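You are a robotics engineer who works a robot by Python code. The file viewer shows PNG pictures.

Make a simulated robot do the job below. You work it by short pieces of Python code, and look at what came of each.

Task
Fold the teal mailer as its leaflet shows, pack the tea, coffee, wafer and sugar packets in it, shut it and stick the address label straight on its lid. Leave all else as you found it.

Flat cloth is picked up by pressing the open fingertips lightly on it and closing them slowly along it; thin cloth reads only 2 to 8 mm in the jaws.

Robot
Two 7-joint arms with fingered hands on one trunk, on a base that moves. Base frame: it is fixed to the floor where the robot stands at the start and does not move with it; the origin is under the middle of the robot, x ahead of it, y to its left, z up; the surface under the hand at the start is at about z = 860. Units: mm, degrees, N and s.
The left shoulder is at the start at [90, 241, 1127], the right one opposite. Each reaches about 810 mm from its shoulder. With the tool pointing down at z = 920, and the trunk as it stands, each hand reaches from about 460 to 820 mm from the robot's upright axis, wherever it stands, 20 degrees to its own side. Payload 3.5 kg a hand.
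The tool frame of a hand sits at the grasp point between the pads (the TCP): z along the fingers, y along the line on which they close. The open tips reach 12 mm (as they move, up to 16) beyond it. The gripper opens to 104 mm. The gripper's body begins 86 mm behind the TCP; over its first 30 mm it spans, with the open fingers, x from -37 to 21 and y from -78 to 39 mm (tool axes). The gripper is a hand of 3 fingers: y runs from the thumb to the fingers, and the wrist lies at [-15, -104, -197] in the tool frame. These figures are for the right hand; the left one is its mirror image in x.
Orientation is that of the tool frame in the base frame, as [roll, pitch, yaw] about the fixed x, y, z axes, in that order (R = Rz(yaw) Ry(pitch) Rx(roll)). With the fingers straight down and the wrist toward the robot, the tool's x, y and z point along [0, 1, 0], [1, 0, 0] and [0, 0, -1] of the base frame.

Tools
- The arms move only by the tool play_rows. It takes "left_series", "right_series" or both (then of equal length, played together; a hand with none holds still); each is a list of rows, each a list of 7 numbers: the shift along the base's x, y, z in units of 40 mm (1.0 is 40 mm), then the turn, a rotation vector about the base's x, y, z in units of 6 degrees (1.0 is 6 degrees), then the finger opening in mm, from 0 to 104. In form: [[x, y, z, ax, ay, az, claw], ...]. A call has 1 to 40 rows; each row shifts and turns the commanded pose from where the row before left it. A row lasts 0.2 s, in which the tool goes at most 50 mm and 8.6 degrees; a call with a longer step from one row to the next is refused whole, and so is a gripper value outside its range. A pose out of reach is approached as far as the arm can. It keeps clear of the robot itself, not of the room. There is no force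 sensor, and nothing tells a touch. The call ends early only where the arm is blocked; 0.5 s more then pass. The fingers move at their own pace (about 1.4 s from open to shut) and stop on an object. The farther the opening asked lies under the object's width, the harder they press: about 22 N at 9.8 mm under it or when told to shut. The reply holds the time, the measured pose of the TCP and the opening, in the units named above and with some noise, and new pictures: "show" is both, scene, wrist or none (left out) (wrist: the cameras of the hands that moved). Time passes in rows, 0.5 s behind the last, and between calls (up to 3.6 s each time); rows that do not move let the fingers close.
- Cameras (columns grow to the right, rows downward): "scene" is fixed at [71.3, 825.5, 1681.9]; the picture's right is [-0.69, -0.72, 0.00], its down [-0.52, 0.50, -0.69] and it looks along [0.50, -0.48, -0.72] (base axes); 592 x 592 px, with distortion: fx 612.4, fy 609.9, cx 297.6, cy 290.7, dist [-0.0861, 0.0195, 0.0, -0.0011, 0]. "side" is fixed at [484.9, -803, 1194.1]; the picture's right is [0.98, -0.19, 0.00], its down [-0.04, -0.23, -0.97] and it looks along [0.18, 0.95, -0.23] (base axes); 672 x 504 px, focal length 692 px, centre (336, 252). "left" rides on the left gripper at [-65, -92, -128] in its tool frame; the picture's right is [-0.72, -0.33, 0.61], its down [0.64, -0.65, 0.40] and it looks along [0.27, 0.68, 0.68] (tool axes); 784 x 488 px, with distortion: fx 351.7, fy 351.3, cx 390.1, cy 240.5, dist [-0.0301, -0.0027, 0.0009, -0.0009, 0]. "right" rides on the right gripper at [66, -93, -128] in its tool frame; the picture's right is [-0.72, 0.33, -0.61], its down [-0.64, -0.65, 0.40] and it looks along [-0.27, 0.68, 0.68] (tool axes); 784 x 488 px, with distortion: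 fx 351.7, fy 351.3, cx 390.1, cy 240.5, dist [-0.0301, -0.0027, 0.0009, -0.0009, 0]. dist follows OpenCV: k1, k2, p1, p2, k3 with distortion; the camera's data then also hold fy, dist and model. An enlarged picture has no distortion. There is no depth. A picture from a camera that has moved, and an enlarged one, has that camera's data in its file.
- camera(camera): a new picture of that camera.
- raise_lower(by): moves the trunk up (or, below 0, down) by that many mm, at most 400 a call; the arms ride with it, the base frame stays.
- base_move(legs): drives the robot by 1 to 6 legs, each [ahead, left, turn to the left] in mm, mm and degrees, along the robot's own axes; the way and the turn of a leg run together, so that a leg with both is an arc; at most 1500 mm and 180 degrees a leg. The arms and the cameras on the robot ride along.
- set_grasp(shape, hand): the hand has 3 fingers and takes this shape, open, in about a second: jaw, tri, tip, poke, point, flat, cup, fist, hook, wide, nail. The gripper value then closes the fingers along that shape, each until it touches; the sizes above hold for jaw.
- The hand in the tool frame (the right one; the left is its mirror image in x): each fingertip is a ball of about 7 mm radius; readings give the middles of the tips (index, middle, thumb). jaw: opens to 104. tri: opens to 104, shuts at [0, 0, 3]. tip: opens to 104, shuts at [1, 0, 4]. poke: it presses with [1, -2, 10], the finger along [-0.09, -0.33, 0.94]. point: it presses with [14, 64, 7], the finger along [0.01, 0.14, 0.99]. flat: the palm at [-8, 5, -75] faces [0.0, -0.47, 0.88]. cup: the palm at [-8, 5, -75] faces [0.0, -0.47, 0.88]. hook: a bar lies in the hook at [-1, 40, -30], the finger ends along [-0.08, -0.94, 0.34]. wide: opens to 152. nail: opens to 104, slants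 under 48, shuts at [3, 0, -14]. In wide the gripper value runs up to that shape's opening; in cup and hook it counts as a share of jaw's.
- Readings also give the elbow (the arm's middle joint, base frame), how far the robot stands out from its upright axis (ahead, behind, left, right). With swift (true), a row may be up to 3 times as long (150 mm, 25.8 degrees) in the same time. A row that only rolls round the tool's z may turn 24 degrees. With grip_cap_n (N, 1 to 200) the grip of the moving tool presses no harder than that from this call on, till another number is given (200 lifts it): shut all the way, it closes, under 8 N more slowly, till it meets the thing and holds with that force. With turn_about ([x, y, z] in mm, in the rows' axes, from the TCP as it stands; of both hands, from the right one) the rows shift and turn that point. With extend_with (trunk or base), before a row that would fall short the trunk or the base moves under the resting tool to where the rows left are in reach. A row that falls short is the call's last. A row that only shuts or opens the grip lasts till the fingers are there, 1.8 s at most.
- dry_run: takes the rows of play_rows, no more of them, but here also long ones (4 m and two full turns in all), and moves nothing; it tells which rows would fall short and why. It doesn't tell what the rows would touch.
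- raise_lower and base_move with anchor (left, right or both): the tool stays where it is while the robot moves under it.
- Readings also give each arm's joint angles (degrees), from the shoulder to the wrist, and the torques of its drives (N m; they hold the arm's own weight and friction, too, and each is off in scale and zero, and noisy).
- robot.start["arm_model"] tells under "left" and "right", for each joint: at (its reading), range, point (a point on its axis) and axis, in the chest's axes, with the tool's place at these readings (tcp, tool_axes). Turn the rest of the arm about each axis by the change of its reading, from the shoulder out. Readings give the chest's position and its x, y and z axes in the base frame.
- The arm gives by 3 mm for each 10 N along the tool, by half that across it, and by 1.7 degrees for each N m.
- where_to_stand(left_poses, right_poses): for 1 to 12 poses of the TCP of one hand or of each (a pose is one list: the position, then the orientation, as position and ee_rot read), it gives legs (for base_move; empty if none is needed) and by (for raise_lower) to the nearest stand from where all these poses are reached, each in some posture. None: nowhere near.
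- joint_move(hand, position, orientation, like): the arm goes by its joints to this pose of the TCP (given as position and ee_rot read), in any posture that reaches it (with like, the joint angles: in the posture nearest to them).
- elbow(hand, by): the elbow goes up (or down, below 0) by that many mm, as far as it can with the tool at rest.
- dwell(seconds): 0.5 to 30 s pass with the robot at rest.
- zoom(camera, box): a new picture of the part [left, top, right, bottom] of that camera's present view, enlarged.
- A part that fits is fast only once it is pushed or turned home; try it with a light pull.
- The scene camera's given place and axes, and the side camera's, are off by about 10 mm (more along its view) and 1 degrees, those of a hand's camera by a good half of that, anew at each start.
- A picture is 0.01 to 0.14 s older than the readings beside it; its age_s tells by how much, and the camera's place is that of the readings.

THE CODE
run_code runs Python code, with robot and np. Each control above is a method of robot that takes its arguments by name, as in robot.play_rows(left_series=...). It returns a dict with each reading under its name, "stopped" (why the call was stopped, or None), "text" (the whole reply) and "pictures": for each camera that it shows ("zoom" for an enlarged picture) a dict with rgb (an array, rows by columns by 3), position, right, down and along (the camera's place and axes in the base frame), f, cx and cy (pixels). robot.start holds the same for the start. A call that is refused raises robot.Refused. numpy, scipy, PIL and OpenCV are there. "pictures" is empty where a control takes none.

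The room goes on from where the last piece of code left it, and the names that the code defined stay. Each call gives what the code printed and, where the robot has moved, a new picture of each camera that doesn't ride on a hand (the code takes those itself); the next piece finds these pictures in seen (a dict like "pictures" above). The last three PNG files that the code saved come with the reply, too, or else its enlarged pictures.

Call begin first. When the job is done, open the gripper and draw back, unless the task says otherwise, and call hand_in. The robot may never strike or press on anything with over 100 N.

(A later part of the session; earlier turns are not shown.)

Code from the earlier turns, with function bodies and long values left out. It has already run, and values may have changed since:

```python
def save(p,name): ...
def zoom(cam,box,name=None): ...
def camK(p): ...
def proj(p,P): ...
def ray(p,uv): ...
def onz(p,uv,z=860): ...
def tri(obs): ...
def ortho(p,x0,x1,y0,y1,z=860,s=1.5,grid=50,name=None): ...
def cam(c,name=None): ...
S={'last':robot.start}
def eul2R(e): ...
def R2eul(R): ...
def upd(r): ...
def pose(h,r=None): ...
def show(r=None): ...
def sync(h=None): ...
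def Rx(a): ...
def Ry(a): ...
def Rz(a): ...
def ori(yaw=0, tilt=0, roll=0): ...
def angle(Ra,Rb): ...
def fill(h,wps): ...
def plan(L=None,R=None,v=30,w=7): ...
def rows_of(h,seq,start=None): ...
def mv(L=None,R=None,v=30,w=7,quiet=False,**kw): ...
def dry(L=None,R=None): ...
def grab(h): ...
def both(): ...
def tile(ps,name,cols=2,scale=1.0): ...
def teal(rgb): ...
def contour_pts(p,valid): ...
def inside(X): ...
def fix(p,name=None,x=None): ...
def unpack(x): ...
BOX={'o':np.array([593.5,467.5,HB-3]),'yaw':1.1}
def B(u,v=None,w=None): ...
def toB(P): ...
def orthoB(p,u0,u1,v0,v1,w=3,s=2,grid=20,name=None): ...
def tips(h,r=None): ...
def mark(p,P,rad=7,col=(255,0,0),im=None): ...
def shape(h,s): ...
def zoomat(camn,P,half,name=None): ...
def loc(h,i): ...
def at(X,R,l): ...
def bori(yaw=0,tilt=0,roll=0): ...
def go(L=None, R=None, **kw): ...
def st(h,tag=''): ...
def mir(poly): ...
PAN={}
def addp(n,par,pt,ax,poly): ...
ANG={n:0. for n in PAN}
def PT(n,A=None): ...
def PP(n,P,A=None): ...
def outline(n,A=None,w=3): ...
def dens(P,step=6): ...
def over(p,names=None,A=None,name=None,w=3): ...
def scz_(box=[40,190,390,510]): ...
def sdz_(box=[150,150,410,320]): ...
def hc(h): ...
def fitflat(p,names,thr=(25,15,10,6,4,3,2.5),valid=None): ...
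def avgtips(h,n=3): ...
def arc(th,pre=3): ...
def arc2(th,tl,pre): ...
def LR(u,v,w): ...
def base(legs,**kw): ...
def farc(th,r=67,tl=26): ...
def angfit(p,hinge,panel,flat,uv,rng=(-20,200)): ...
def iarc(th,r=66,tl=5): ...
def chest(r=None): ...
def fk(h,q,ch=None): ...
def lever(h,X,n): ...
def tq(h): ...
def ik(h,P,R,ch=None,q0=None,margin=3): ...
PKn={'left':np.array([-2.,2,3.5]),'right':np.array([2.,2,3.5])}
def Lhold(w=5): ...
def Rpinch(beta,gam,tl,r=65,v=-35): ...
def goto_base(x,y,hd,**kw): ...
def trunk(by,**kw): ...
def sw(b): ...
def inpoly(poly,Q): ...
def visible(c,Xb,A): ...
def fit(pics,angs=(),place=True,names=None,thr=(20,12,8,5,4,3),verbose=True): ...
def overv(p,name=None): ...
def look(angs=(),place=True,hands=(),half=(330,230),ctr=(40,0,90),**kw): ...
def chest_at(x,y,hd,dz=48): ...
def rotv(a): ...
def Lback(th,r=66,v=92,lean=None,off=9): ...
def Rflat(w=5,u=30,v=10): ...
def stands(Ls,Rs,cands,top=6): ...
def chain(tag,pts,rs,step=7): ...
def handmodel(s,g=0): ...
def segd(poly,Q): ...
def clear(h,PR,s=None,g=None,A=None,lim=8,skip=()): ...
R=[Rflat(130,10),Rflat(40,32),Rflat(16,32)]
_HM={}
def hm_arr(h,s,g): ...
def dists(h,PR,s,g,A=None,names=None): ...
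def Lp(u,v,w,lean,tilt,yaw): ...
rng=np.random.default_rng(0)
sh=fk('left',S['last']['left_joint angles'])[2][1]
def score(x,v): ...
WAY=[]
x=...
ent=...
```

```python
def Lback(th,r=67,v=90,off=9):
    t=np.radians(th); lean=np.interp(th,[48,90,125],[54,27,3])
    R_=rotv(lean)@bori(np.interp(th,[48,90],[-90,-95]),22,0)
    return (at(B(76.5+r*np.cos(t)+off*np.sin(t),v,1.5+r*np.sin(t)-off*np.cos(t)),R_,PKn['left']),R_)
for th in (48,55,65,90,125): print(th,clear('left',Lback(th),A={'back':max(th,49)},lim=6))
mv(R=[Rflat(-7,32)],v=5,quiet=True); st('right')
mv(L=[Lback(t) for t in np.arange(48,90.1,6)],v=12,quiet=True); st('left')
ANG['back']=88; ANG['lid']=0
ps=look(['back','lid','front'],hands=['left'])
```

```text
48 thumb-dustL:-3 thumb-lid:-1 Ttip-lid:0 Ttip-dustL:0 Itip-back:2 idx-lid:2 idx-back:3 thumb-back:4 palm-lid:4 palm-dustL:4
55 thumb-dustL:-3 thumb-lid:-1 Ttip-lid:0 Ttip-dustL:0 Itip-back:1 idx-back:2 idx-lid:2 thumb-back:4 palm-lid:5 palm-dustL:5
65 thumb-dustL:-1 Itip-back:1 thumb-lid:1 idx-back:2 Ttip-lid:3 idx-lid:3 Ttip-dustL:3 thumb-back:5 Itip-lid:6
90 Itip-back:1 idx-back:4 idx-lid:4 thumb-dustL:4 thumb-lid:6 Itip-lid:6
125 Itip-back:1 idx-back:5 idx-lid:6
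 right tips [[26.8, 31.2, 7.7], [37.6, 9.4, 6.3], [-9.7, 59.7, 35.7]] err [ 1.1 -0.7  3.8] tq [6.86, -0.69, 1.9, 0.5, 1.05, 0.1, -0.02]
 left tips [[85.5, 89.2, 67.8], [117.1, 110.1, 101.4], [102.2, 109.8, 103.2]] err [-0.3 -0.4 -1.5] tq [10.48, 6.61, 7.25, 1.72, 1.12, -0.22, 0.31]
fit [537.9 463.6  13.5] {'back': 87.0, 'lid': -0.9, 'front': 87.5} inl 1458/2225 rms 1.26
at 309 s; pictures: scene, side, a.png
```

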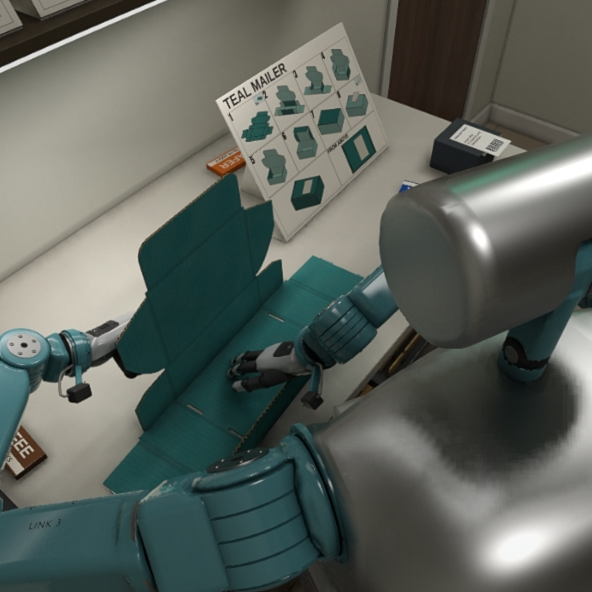

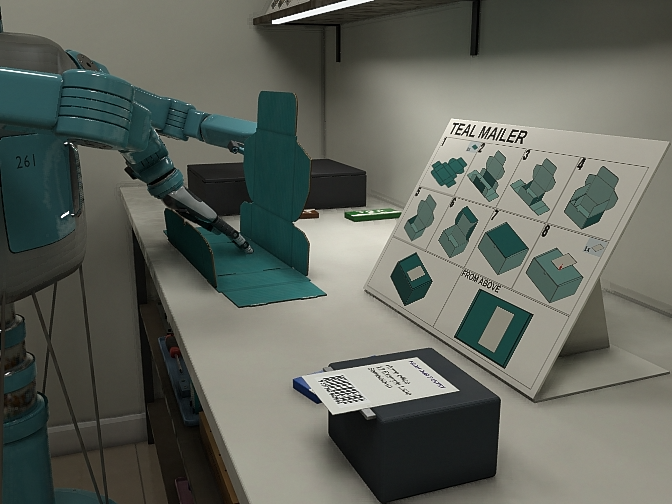

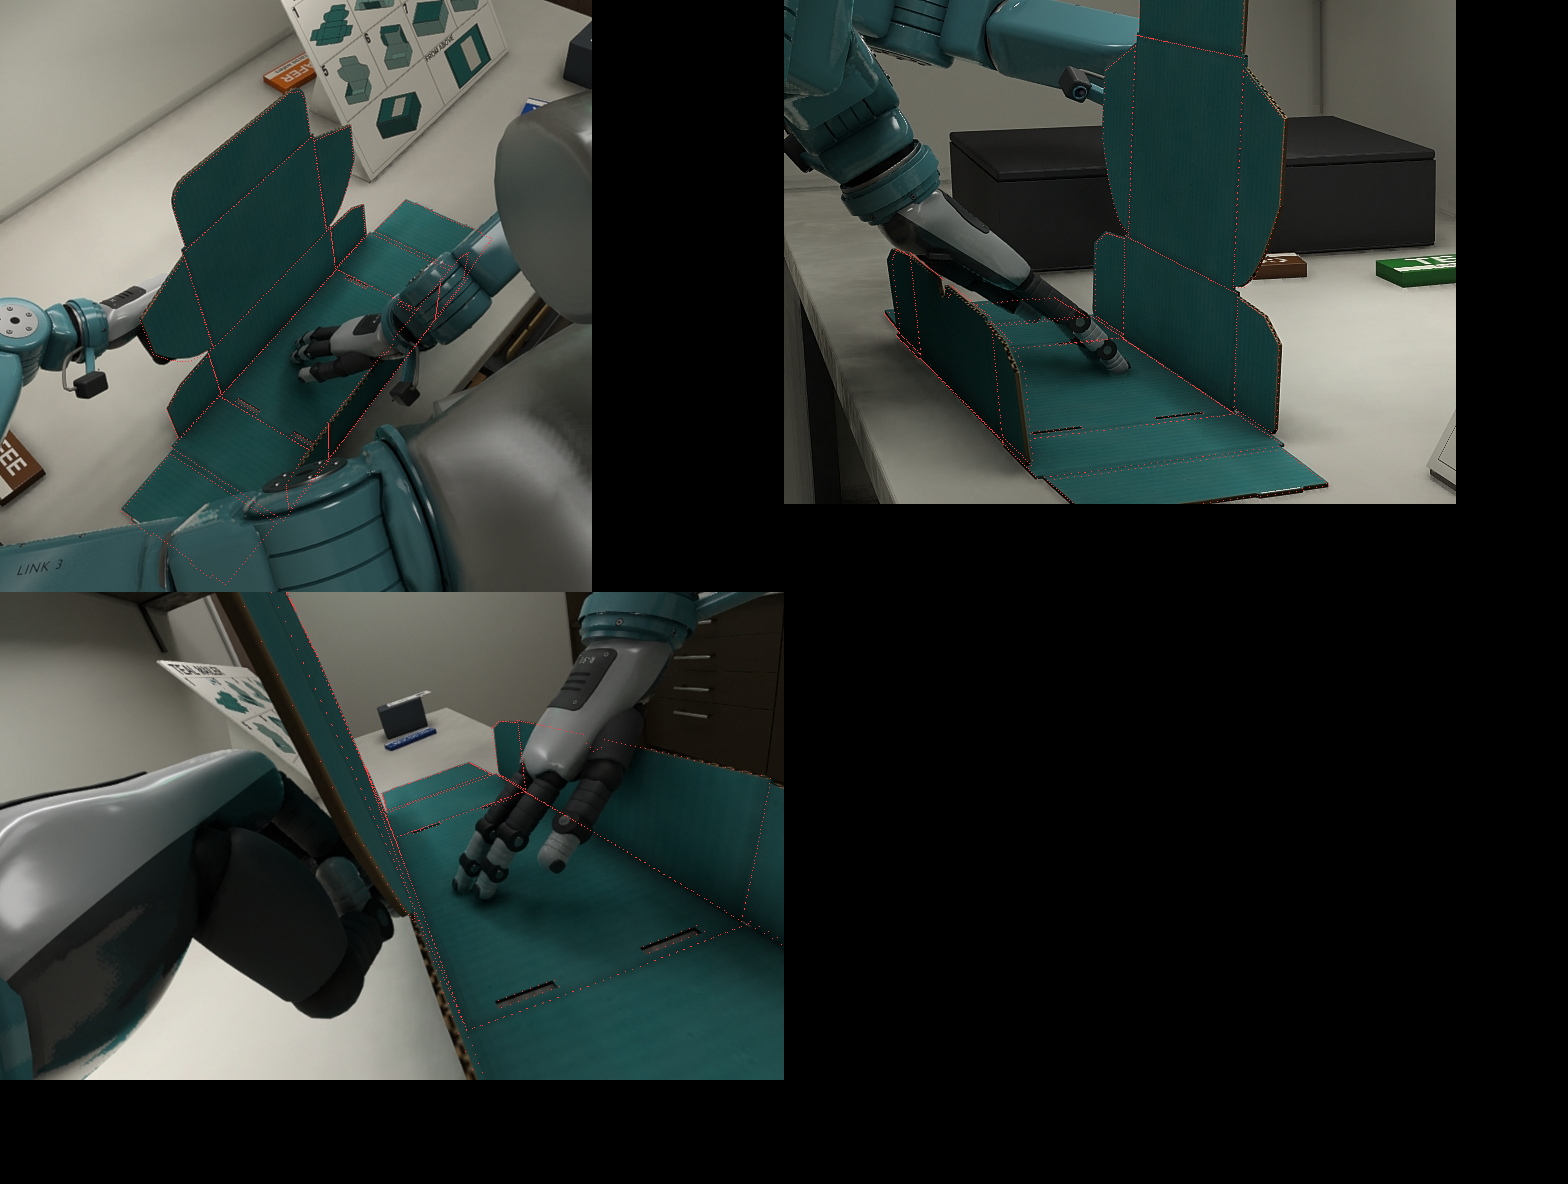

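```python
mv(R=[Rflat(-10,32)],v=5,quiet=True); st('right')
mv(L=[Lback(t) for t in np.arange(96,132.1,6)],v=12,quiet=True); st('left')
ANG['back']=128; ANG['lid']=0
ps=look(['back','lid','tuck','front'],hands=['left'])
```

```text
right tips [[27.4, 31.5, 10.6], [38.6, 8.6, 6.5], [-9.7, 60.0, 37.7]] err [ 2.  -0.2  7.3] tq [5.11, -1.01, 0.12, 0.7, 1.71, 0.16, -0.01]
 left tips [[39.6, 88.6, 57.6], [54.2, 110.5, 101.4], [39.9, 110.2, 97.1]] err [ 0.6  0.1 -0.2] tq [5.49, 7.92, 5.57, 2.34, 0.72, -0.22, 0.32]
fit [539.5 462.5  13.2] {'back': 130.2, 'lid': -2.0, 'tuck': -0.8, 'front': 85.7} inl 1037/2040 rms 1.09
at 311 s; pictures: scene, side, a.png
```

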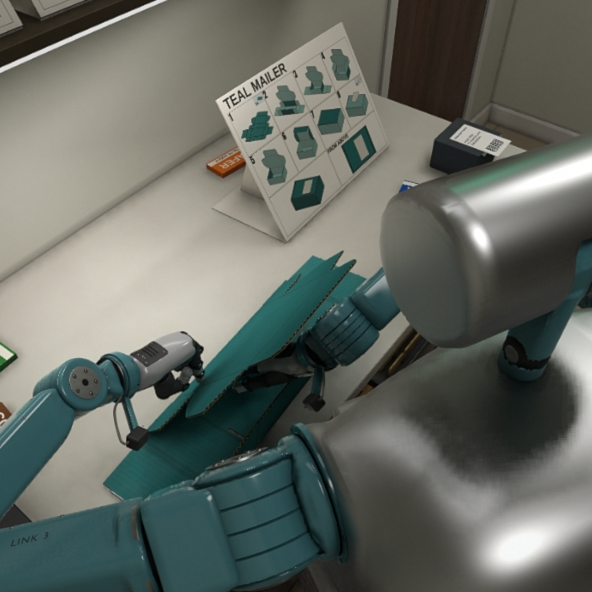

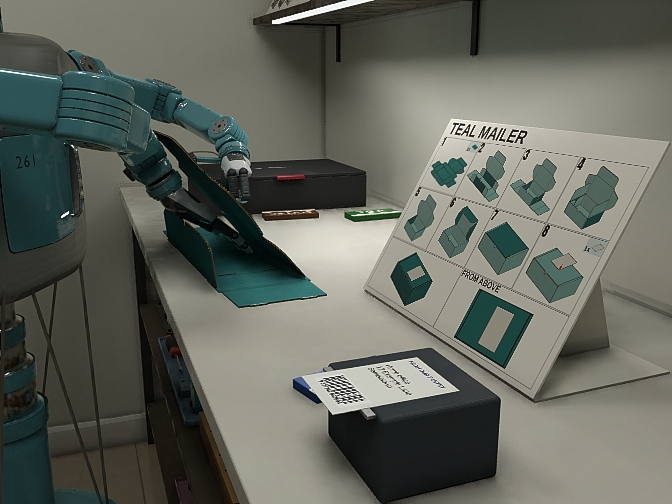

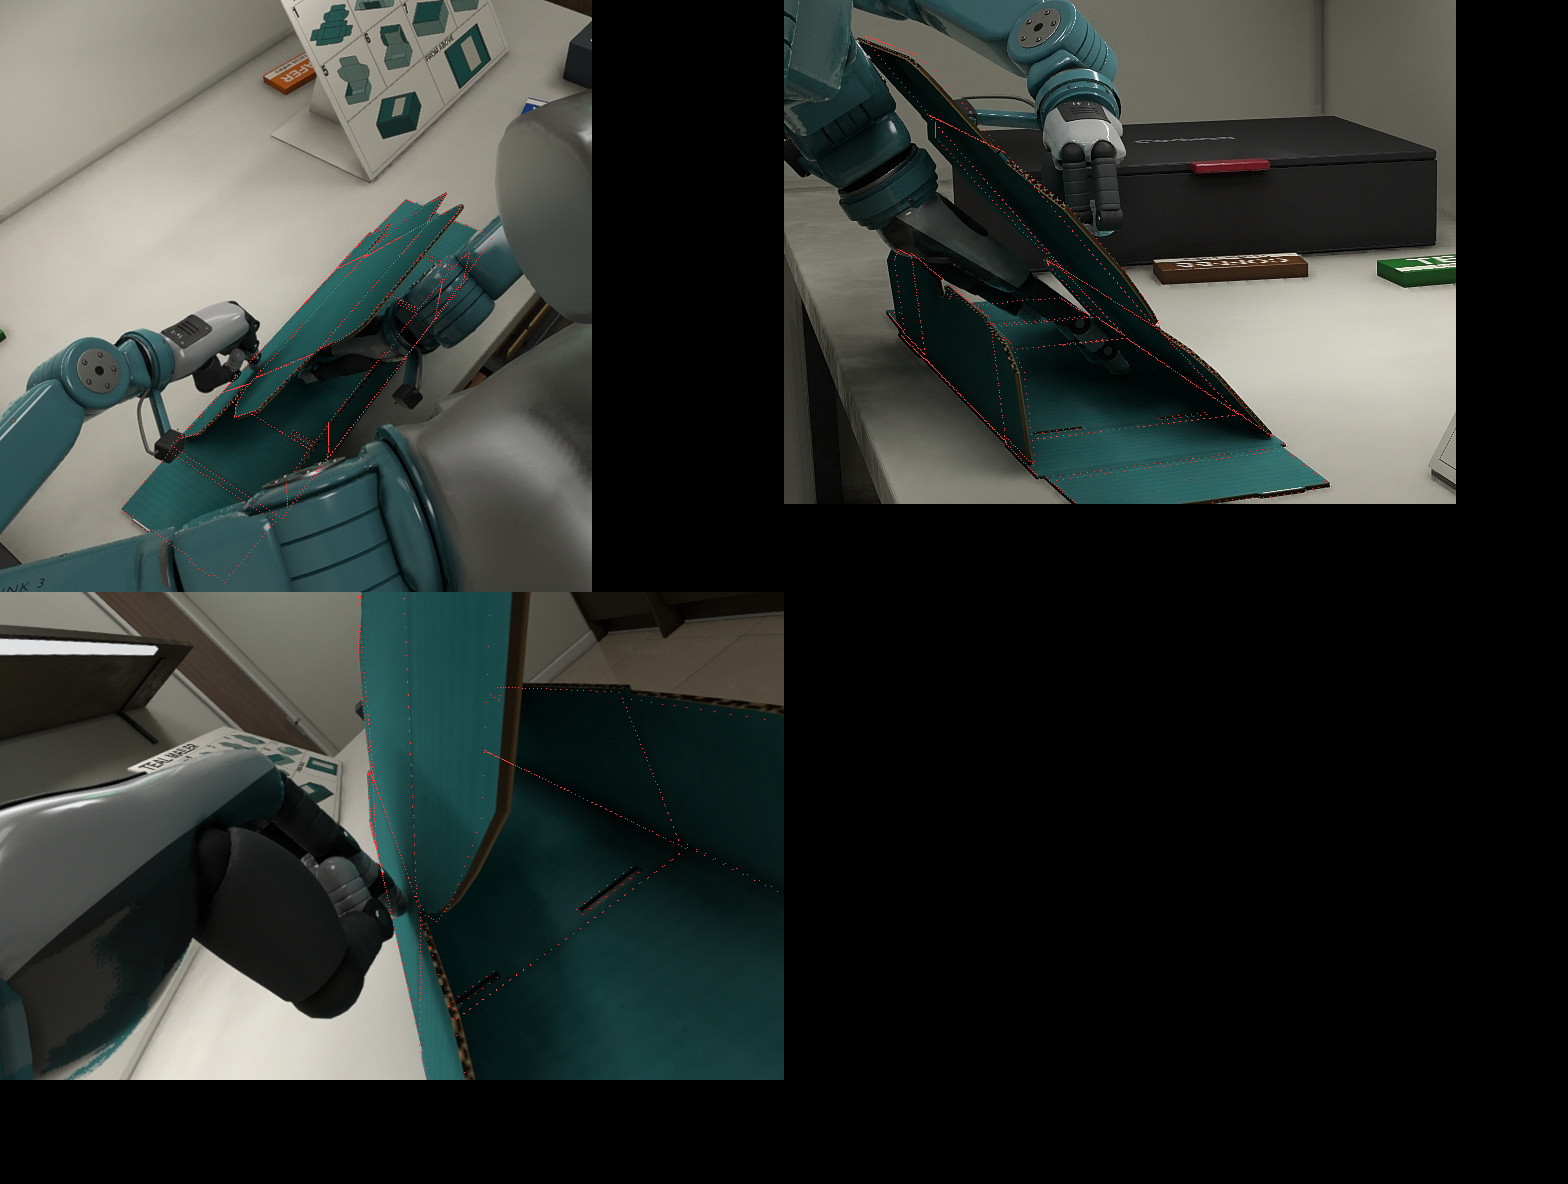

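```python
upd(robot.dwell(seconds=4))
mv(L=[Lback(t) for t in np.arange(126,71,-6)],v=12,quiet=True); st('left')
upd(robot.dwell(seconds=3))
ANG['back']=86; ANG['lid']=0; ANG['tuck']=0
ps=look(['back','lid','tuck','front'],hands=['left'])
```

```text
left tips [[103.8, 90.9, 61.5], [140.8, 110.1, 88.6], [126.6, 109.3, 93.4]] err [-2.4 -1.3 -1.6] tq [10.52, 8.03, 7.29, 1.52, 0.7, 0.27, 0.17]
fit [538.1 462.9  13.3] {'back': 103.2, 'lid': -24.5, 'tuck': 0.3, 'front': 86.4} inl 1023/2049 rms 1.10
at 321 s; pictures: scene, side, a.png
```

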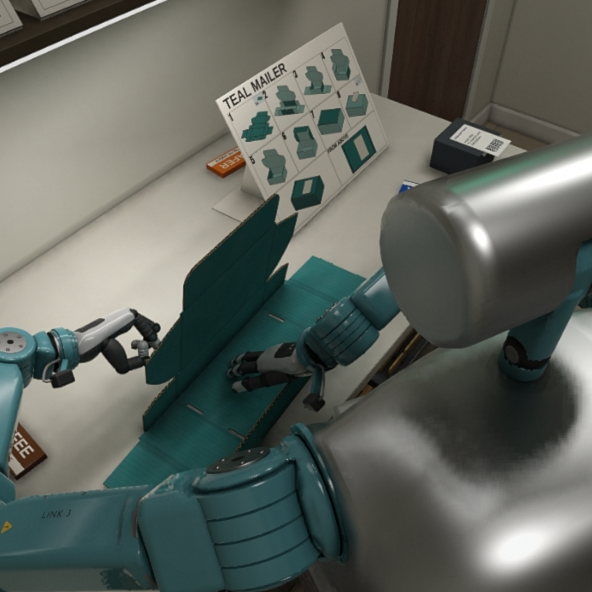

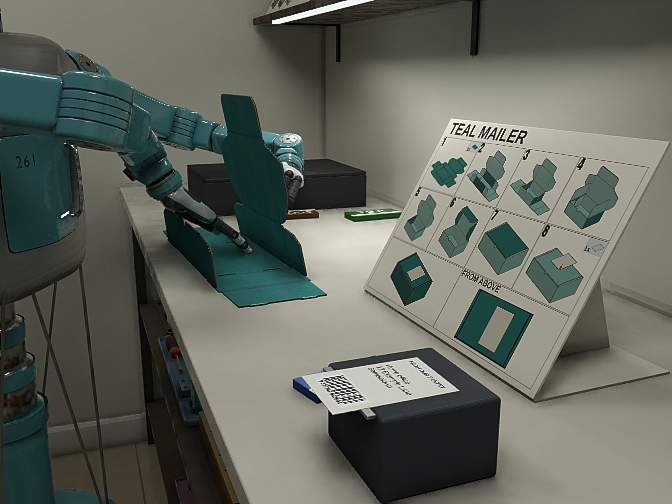

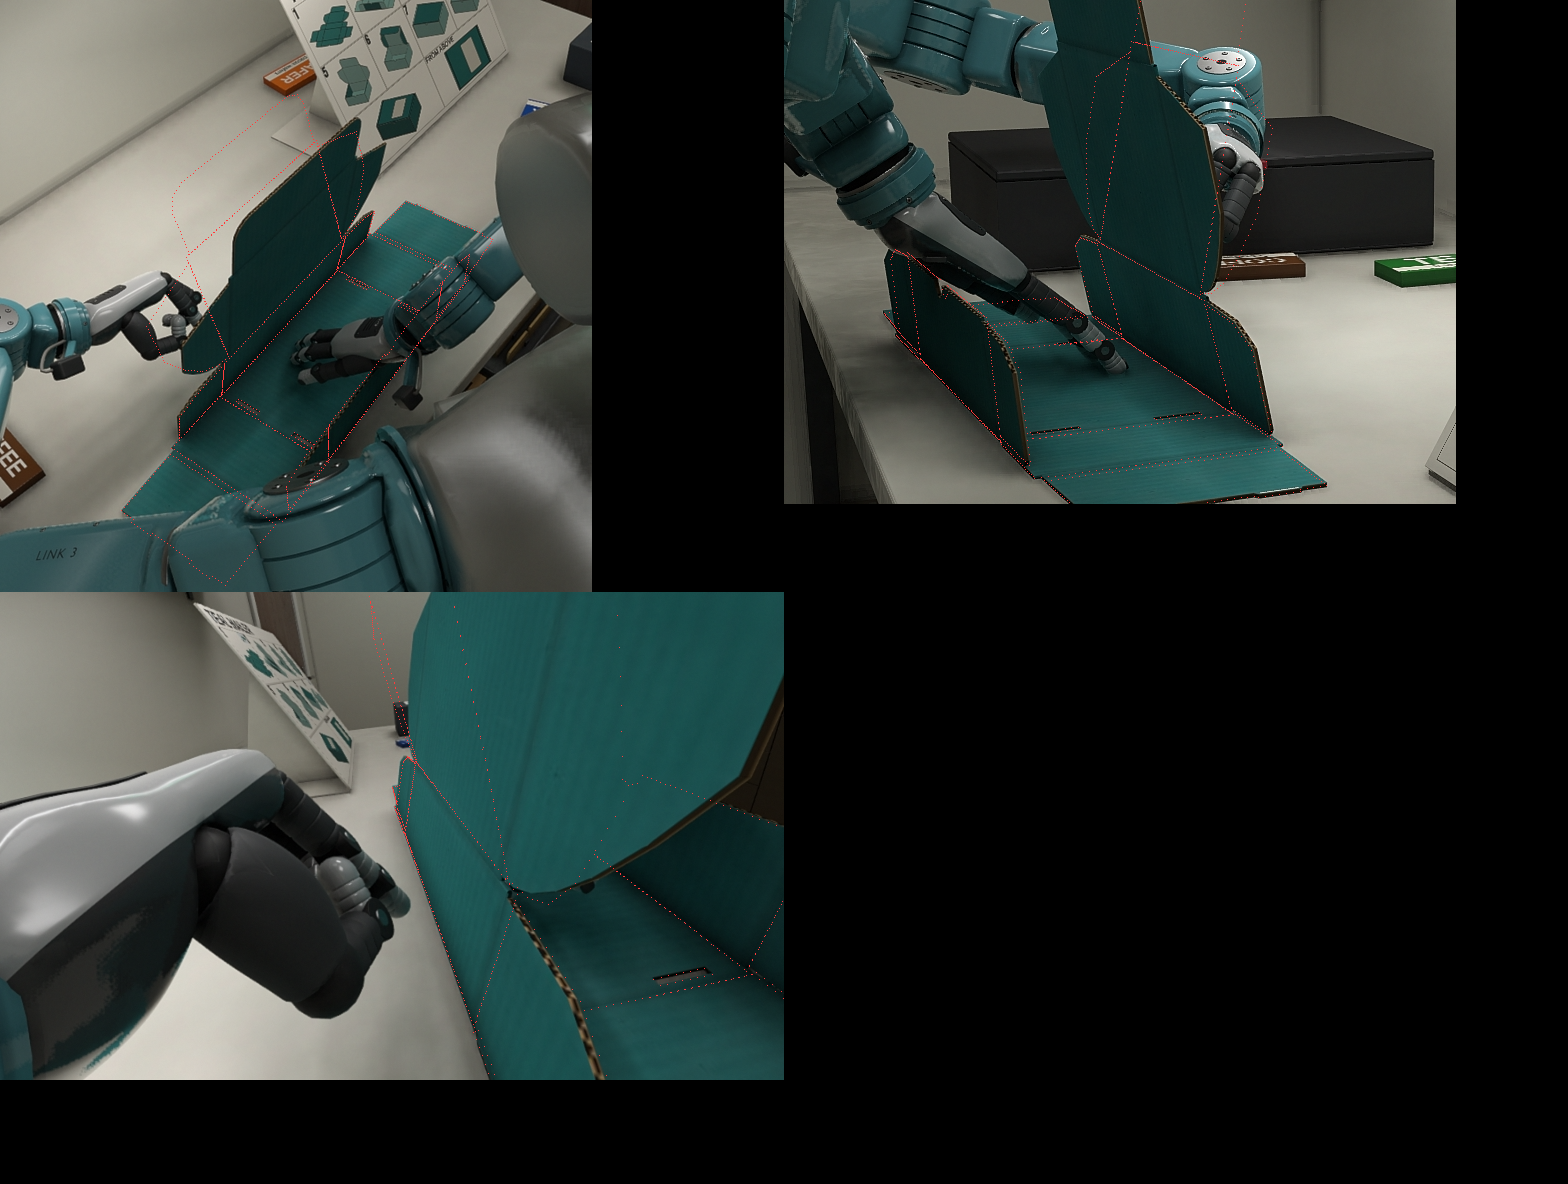

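```python
ANG['back']=103; ANG['lid']=0; fit(ps,['back','lid','tuck'],place=False)
def Lin(th,r=67,v=92,off=9):
    t=np.radians(th); lean=np.interp(th,[65,90,110],[0,-18,-35])
    R_=rotv(lean)@bori(-85,22,0)
    return (at(B(76.5+r*np.cos(t)-off*np.sin(t),v,1.5+r*np.sin(t)+off*np.cos(t)),R_,PKn['left']),R_)
way=[Lp(115,225,85,25,15,-80),Lp(70,235,100,0,15,-80),Lp(20,225,85,-25,20,-80),Lin(108,67,170,18),Lin(106,67,92,16)]
for e in way: print(clear('left',e,lim=15))
for th in (103,90,80,68): print(th,clear('left',Lin(th),A={'back':th},lim=6))
print(dry(L=way+[Lin(90),Lin(68)])[:300])
```

```text
fit [538.1 462.9  13.3] {'back': 102.9, 'lid': -2.3, 'tuck': 1.9} inl 1242/2020 rms 1.20



mid-dustL:14
mid-lid:9 Itip-back:11 mid-dustL:11 idx-back:15 Itip-lid:15
103 mid-lid:-4 Itip-back:1 mid-dustL:1 idx-back:4 idx-lid:4 palm-dustL:6
90 mid-lid:-2 Itip-back:1 mid-dustL:2 idx-back:4 idx-lid:5
80 mid-lid:0 Itip-back:1 mid-dustL:3 idx-back:5 idx-lid:5
68 Itip-back:1 mid-lid:3 idx-back:5 mid-dustL:5 idx-lid:6
left hand would fall short: row 3, 4, 6, 7 (row 3: joint 4 at its end (1 is at the shoulder); short by 13.0 mm and 6.0 degrees; another posture of the arm reaches the last pose; with extend_with the robot looks for a place from which the rows are in reach)
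left fingertips at the last pose, as now be
at 321 s; pictures: scene, side
```

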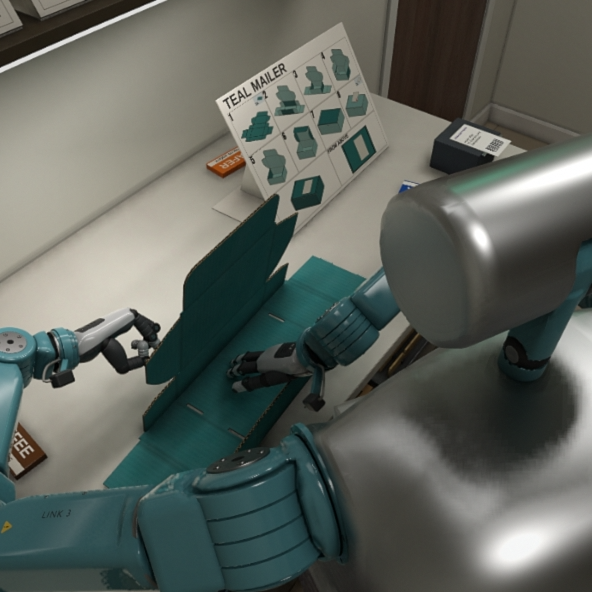

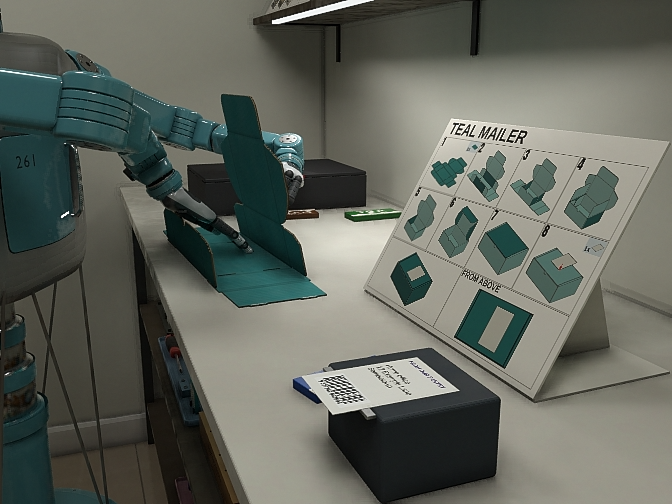

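```python
du=Rz(BOX['yaw'])@np.array([1.,0,0]); dv=Rz(BOX['yaw'])@np.array([0,1.,0])
L=[Lp(120,230,100,25,15,-80),([560,830,1090],ori(-45,10))]
P,R_=Rflat(20,28)
R=[(P,R_),(Rflat(115,-40,-40)[0],bori(-10,-5)),([380,260,1020],ori(-10,0))]
print(dry(L,R)[:400]); mv(L,R)
goto_base(-10,338,13)
shape('left','point'); shape('right','point'); show()
ps=look(['back','lid','tuck','front'],hands=['left','right'])
```

```text
right hand would fall short: row 3 (row 3: joint 4 at its end (1 is at the shoulder); short by 68.0 mm and 7.0 degrees; the last pose is in reach with the trunk moved by 100.0 mm; with extend_with the robot looks for a place from which the rows are in reach)
left fingertips at the last pose, as now bent (base frame): [[557.0, 827.0, 1086.0], [558.0, 844.0, 1134.0], [548.0, 834.0, 1128.0]]
right fi
left [ 558.   829.3 1087.5] err [-2.  -0.7 -2.5] aerr 0.3 gap 0.2 q [67.9, 131.5, -61.5, 121.3, 140.1, -45.1, -43.9]
right [395.1 322.5 999.9] err [ 15.1  62.5 -20.1] aerr 6.8 gap 95.9 q [109.6, 31.0, -94.3, 143.7, 62.5, -86.8, 97.1]
base [-16.1, 336.3, 12.7] None
left [194.4, 865.5, 1086.4] [169.9, 0.2, 79.1] gap 0.2 point q [67.8, 131.5, -61.5, 121.3, 140.1, -45.0, -43.9] elb [-194.5, 793.7, 1283.2]
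right [342.9, 353.3, 1000.8] [-177.5, 0.3, 120.3] gap 0.0 point q [109.6, 30.8, -94.3, 143.7, 62.6, -86.9, 97.2] elb [398.7, 48.8, 1230.7]
t 329.6 base [-16.1, 336.3, 12.6] chest [37.8, 347.0, 1183.7] stopped None
fit [533.8 461.5  13.4] {'back': 102.9, 'lid': -3.2, 'tuck': 0.4, 'front': 85.8} inl 1973/2511 rms 1.18
at 330 s; pictures: scene, side, a.png
```

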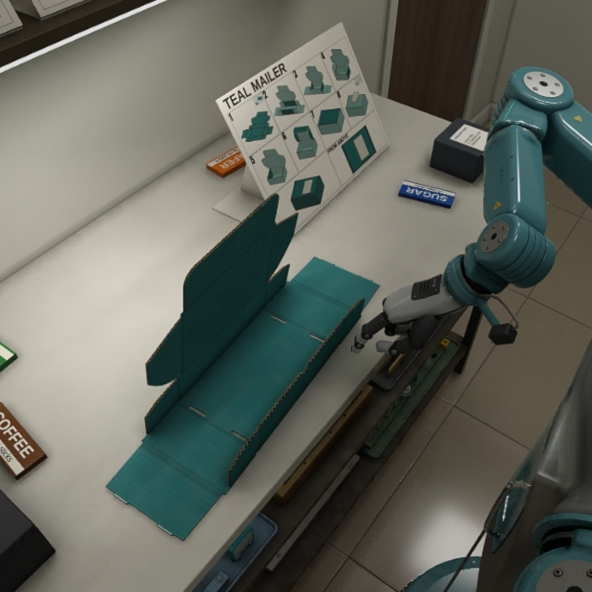

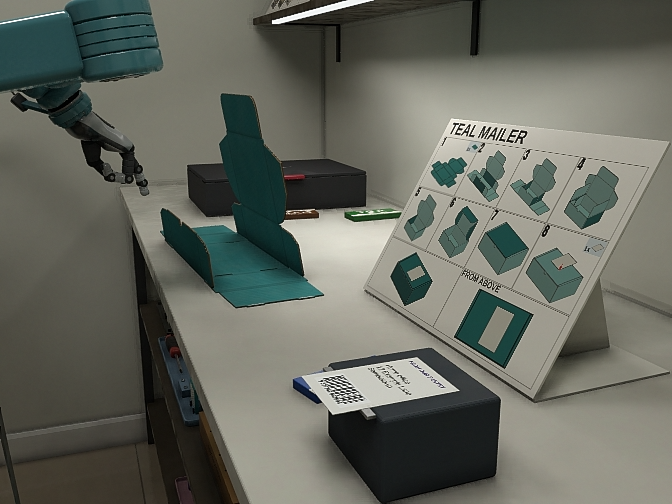

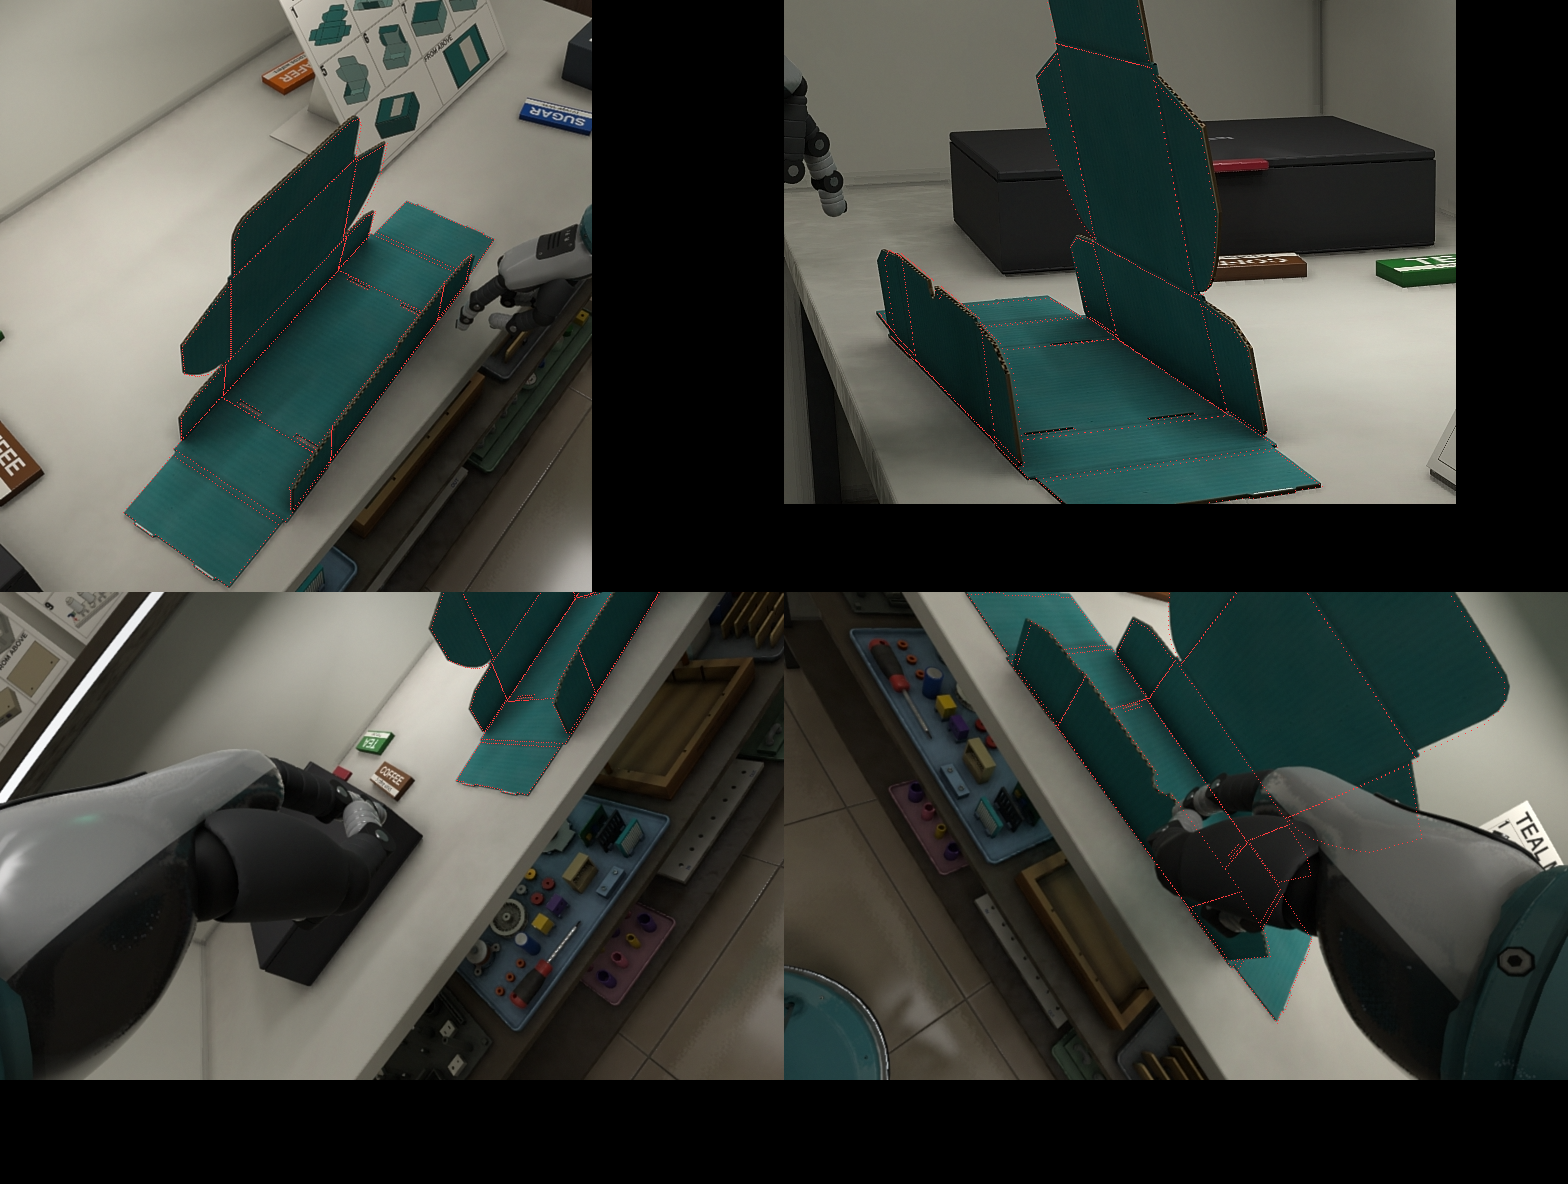

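```python
def ok(L=None,R=None):
    t=dry(L,R)
    if not t.startswith('every row'): print('DRY:',t.split('fingertips')[0][:500]); return False
    return True
def sgo(L=None,R=None,free=True,**kw):
    if free:
        for h,x_ in (('left',L),('right',R)):
            if x_ is not None: sync(h)
    if not ok(L,R): raise RuntimeError('not in reach')
    return mv(L,R,**kw)
TIP={'left':loc('left',0),'right':loc('right',0)}; print(TIP)
def F(h,u,v,w,yaw=0,tilt=0,lean=0,roll=0,tip=None):
    R_=rotv(lean)@bori(yaw,tilt,roll); return (at(B(u,v,w),R_,TIP[h] if tip is None else tip),R_)
def Rin(th,r=66,v=-50,off=9):
    t=np.radians(th); return F('right',76.5+r*np.cos(t)-off*np.sin(t),v,1.5+r*np.sin(t)+off*np.cos(t),10,15)
L=[F('left',-90,230,200,-30,5),F('left',-10,70,130,-70,0),F('left',-5,45,22,-70,0)]
R=[F('right',-60,-60,130,10,10),F('right',0,-50,95,10,15),Rin(106,off=18)]
for e in L: print('L',clear('left',e,lim=12))
for e in R: print('R',clear('right',e,lim=12))
print(clear('right',Rin(103),lim=8),'|',clear('right',Rin(70),A={'back':70}))
sgo(L,R); show()
```

```text
{'left': array([-13.7,  59.4,   3. ]), 'right': array([13.5, 66. , -2.6])}
L 
L 
L 
R 
R 
R Itip-back:11
Itip-back:-1 idx-back:2 idx-lid:3 Itip-lid:7 | Itip-back:-1 Itip-lid:6 idx-back:7
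left [497.2 561.4 888.5] err [-0.1  0.1  2.5] aerr 0.1 gap 0.2 q [61.6, 30.5, -51.0, 86.6, 74.3, -70.9, -28.8]
right [530.9 383.8 901.5] err [-1.9 -1.1  0.1] aerr 0.3 gap 0.0 q [93.5, 31.6, -107.8, 113.3, 22.8, -66.7, 93.7]
left [497.2, 561.4, 888.5] [180.0, -0.1, 33.4] gap 0.2 point q [61.6, 30.5, -51.0, 86.6, 74.3, -70.9, -28.8] elb [201.0, 763.7, 1034.1]
right [530.9, 383.8, 901.5] [165.2, -0.2, 113.3] gap 0.0 point q [93.5, 31.6, -107.8, 113.3, 22.8, -66.7, 93.7] elb [400.2, 44.7, 1150.2]
t 335.1 base [-16.1, 336.3, 12.6] chest [37.3, 347.7, 1186.5] stopped None
at 335 s; pictures: scene, side
```

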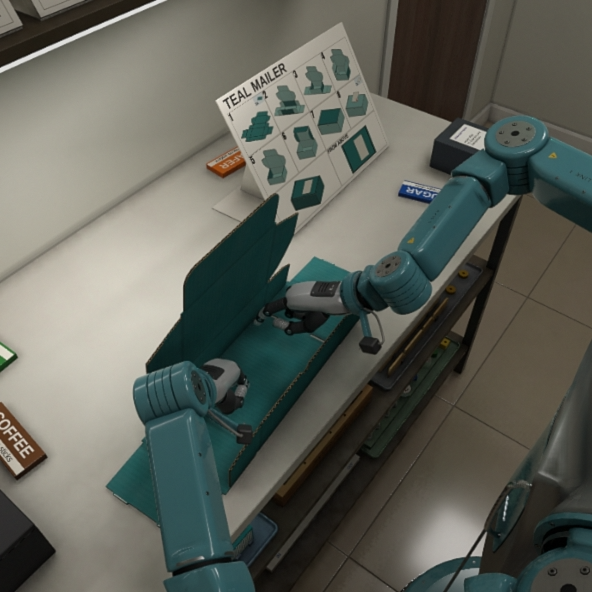

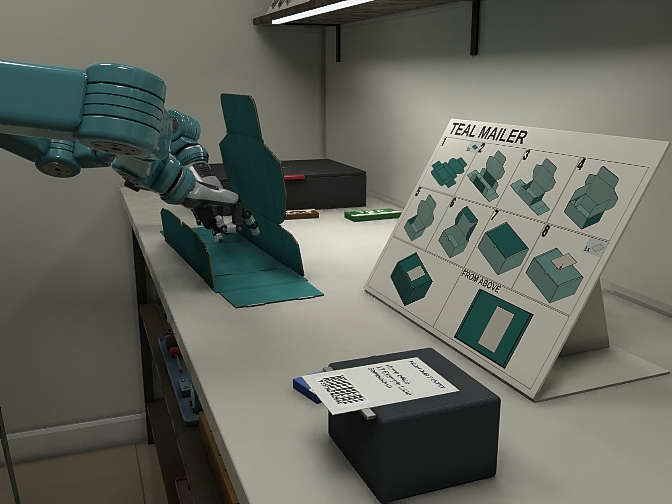

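```python
def retip():
    for h in TIP:
        if S['last'][h+'_shape'] in('point','poke'): TIP[h]=loc(h,0)
retip(); print(TIP)
sgo(L=[F('left',-5,45,3,-70,0)],v=6,quiet=True); st('left'); print(loc('left',0))
mv(R=[Rin(t) for t in np.arange(102,71,-6)],quiet=True); st('right')
ANG['back']=73; look(['back','lid'])
mv(R=[Rin(t) for t in np.arange(78,109,6)],quiet=True); upd(robot.dwell(seconds=3))
ANG['back']=92; ps=look(['back','lid','tuck','front'],hands=['left','right'])
```

```text
{'left': array([-13.7,  59.4,   3. ]), 'right': array([13.4, 63.4,  0.4])}
 left tips [[-5.0, 44.3, 7.4], [-6.3, 116.8, 65.8], [-19.5, 70.7, 34.9]] err [-0.7  0.3  2.6] tq [12.98, 2.34, 5.06, 1.14, 0.04, 0.48, 0.09]
[-13.4  60.7   1.8]
 right tips [[85.4, -49.9, 66.8], [8.9, -86.1, 104.8], [48.5, -51.9, 85.2]] err [-1.3 -0.6 -0.2] tq [10.61, 0.57, 4.38, 0.66, -0.7, 0.0, 0.19]
fit [535.7 462.4  14.3] {'back': 76.4, 'lid': -3.1} inl 1162/1733 rms 1.06
fit [535.8 462.   14.3] {'back': 88.4, 'lid': -2.1, 'tuck': -0.1, 'front': 85.6} inl 1517/2239 rms 1.19
at 343 s; pictures: scene, side, a.png
```

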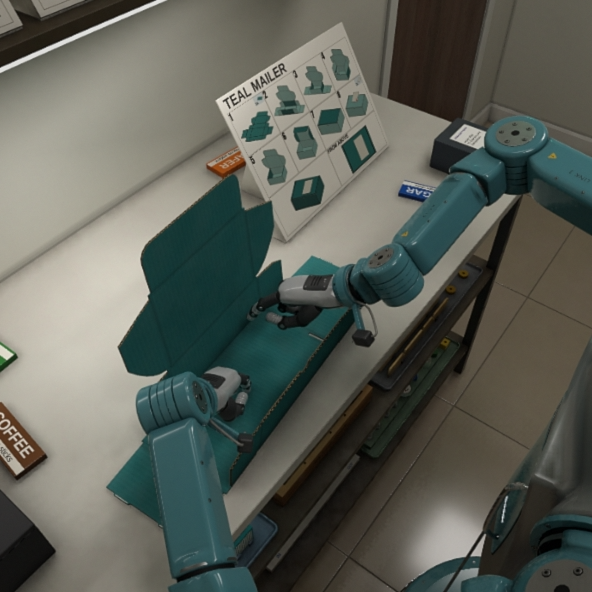

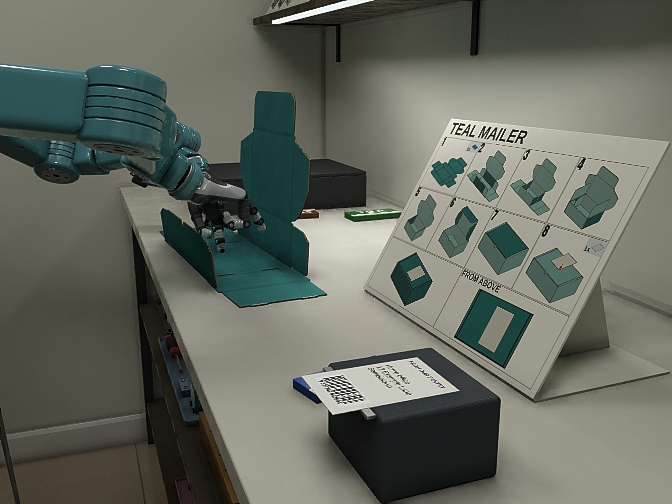

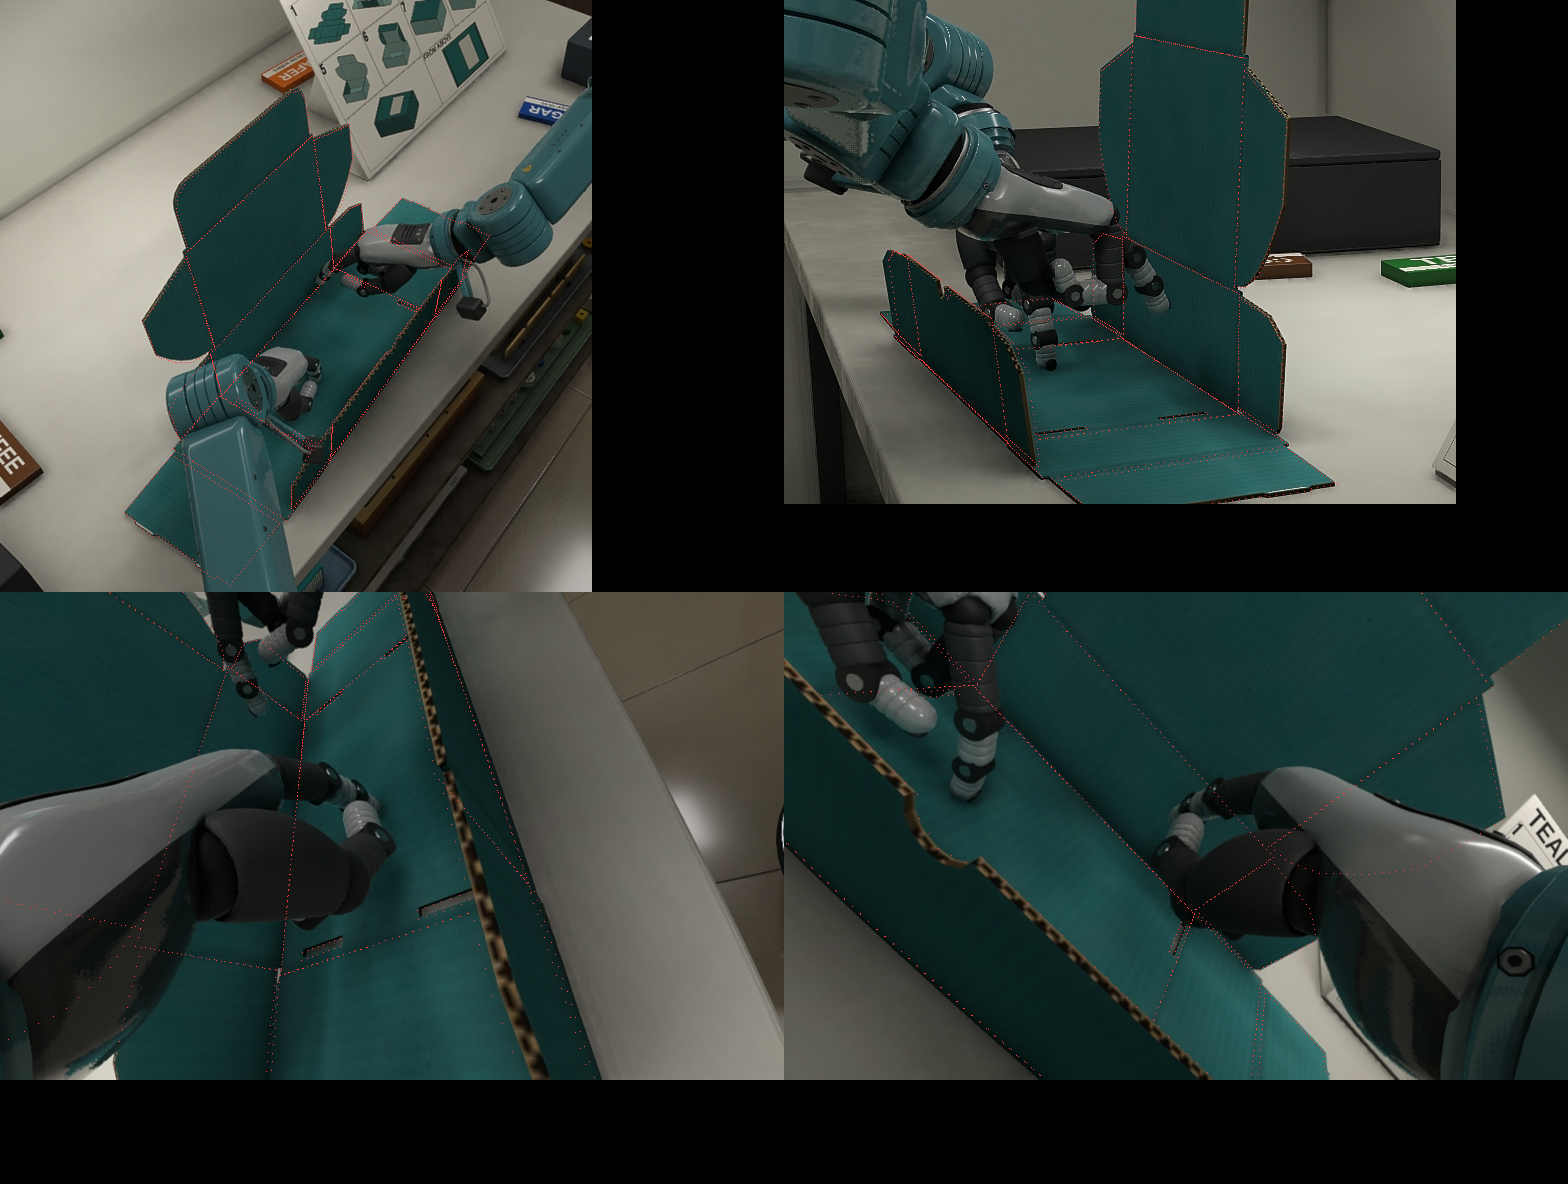

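```python
def earp(h,ear,phi,r=54,hh=45,yaw=80,tilt=0,off=7,lean=0):
    sg=1 if ear[-1]=='L' else -1; su=1 if ear[1]=='b' else -1
    A=dict(ANG); A[ear]=phi
    X=PP(ear,[su*(76.5+hh),sg*(115.5+r),-off],A)
    return F(h,*X,yaw*(-sg),tilt,lean)
for ear,yaw in (('efR',70),('ebR',88)):
    for phi in (-15,0,30,60,90,110,130):
        e=earp('right',ear,phi,yaw=yaw); print(ear,phi,toB(e[0]+e[1]@TIP['right']).round(0),clear('right',e,A={ear:max(phi,0)},lim=7))
    print(ok(R=[earp('right',ear,p,yaw=yaw) for p in (-15,60,130)]))
```

```text
efR -15 [-102. -165.   45.] 
efR 0 [ -88. -170.   46.] idx-efR:-2 Itip-efR:-1
efR 30 [ -60. -167.   48.] Itip-efR:-3 idx-efR:-2
efR 60 [ -38. -150.   50.] Itip-efR:-5 idx-efR:-2
efR 90 [ -26. -124.   51.] Itip-efR:-5 idx-efR:-1
efR 110 [ -26. -105.   51.] Itip-efR:-4 idx-efR:-1
efR 130 [-33. -87.  50.] Itip-efR:-3 idx-efR:0
True
ebR -15 [ 100. -165.   46.] 
ebR 0 [  86. -170.   46.] Itip-ebR:-1 idx-ebR:-1 Ttip-ebR:7
ebR 30 [  58. -167.   47.] Itip-ebR:-3 idx-ebR:-1
ebR 60 [  35. -150.   48.] Itip-ebR:-4 idx-ebR:-1
ebR 90 [  24. -124.   48.] Itip-ebR:-5 idx-ebR:-1
ebR 110 [  24. -105.   48.] Itip-ebR:-4 idx-ebR:-1
ebR 130 [ 31. -87.  48.] Itip-ebR:-3 idx-ebR:-1 mid-ebR:5 palm-dustR:6
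DRY: right hand would fall short: row 2, 3 (row 2: the arm is stretched; short by 31.0 mm and 12.0 degrees; another posture of the arm reaches the last pose; with extend_with the robot looks for a place from which the rows are in reach)
right 
False
at 343 s; pictures: scene, side
```

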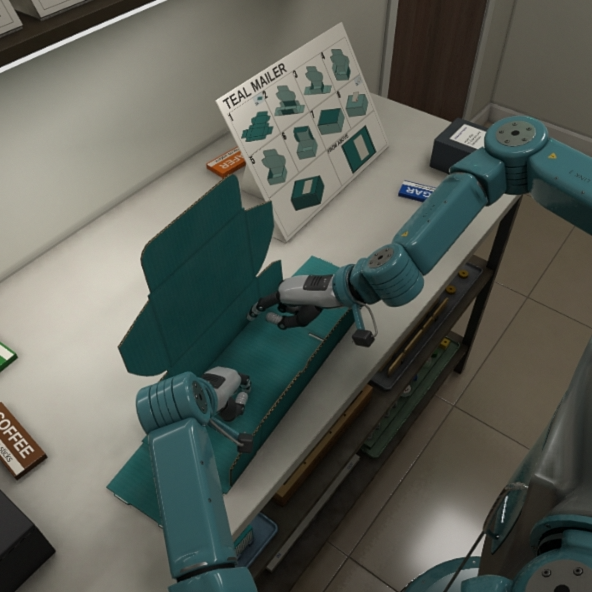

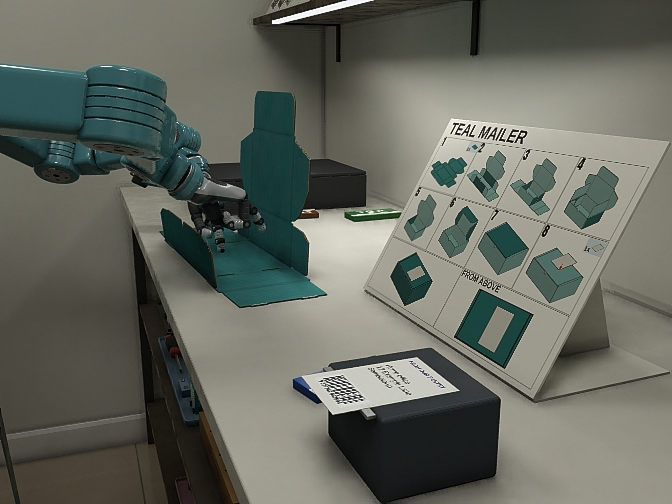

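```python
mv(L=[F('left',-5,45,-3,-70,0)],v=6,quiet=True); st('left')
R=[F('right',-10,-80,110,20,10),F('right',-90,-170,120,55,5),F('right',-108,-168,75,70,0),earp('right','efR',-18,yaw=70)]
for e in R: print(clear('right',e,lim=12))
sgo(R=R,quiet=True); retip(); print(TIP)
sgo(R=[earp('right','efR',p,yaw=70) for p in range(-10,121,10)],quiet=True); st('right')
ANG['efR']=120; look(['efR','front'],hands=['right'])
mv(R=[earp('right','efR',p,yaw=70) for p in range(110,59,-10)],quiet=True)
ANG['efR']=88; ps=look(['efR','front'],hands=['left','right'])
```

```text
left tips [[-4.8, 42.8, 7.7], [-5.8, 118.2, 62.7], [-19.2, 71.5, 32.6]] err [-0.3  0.8  5.7] tq [9.37, 2.73, 2.88, 0.17, -0.46, -0.08, -0.01]



mid-efR:10
{'left': array([-14.5,  62.8,  -0.2]), 'right': array([14.3, 62.7, -0.3])}
 right tips [[-27.3, -95.8, 50.3], [-31.8, -170.2, 106.6], [-43.9, -125.0, 76.1]] err [ 0.2 -0.9 -1.2] tq [10.4, -0.72, 4.48, 0.14, 0.73, 0.26, 0.03]
fit [540.7 464.3  16.9] {'efR': 126.7, 'front': 83.2} inl 1382/2169 rms 1.28
fit [540.8 463.1  17. ] {'efR': 82.8, 'front': 82.8} inl 1617/2443 rms 1.22
at 352 s; pictures: scene, side, a.png
```

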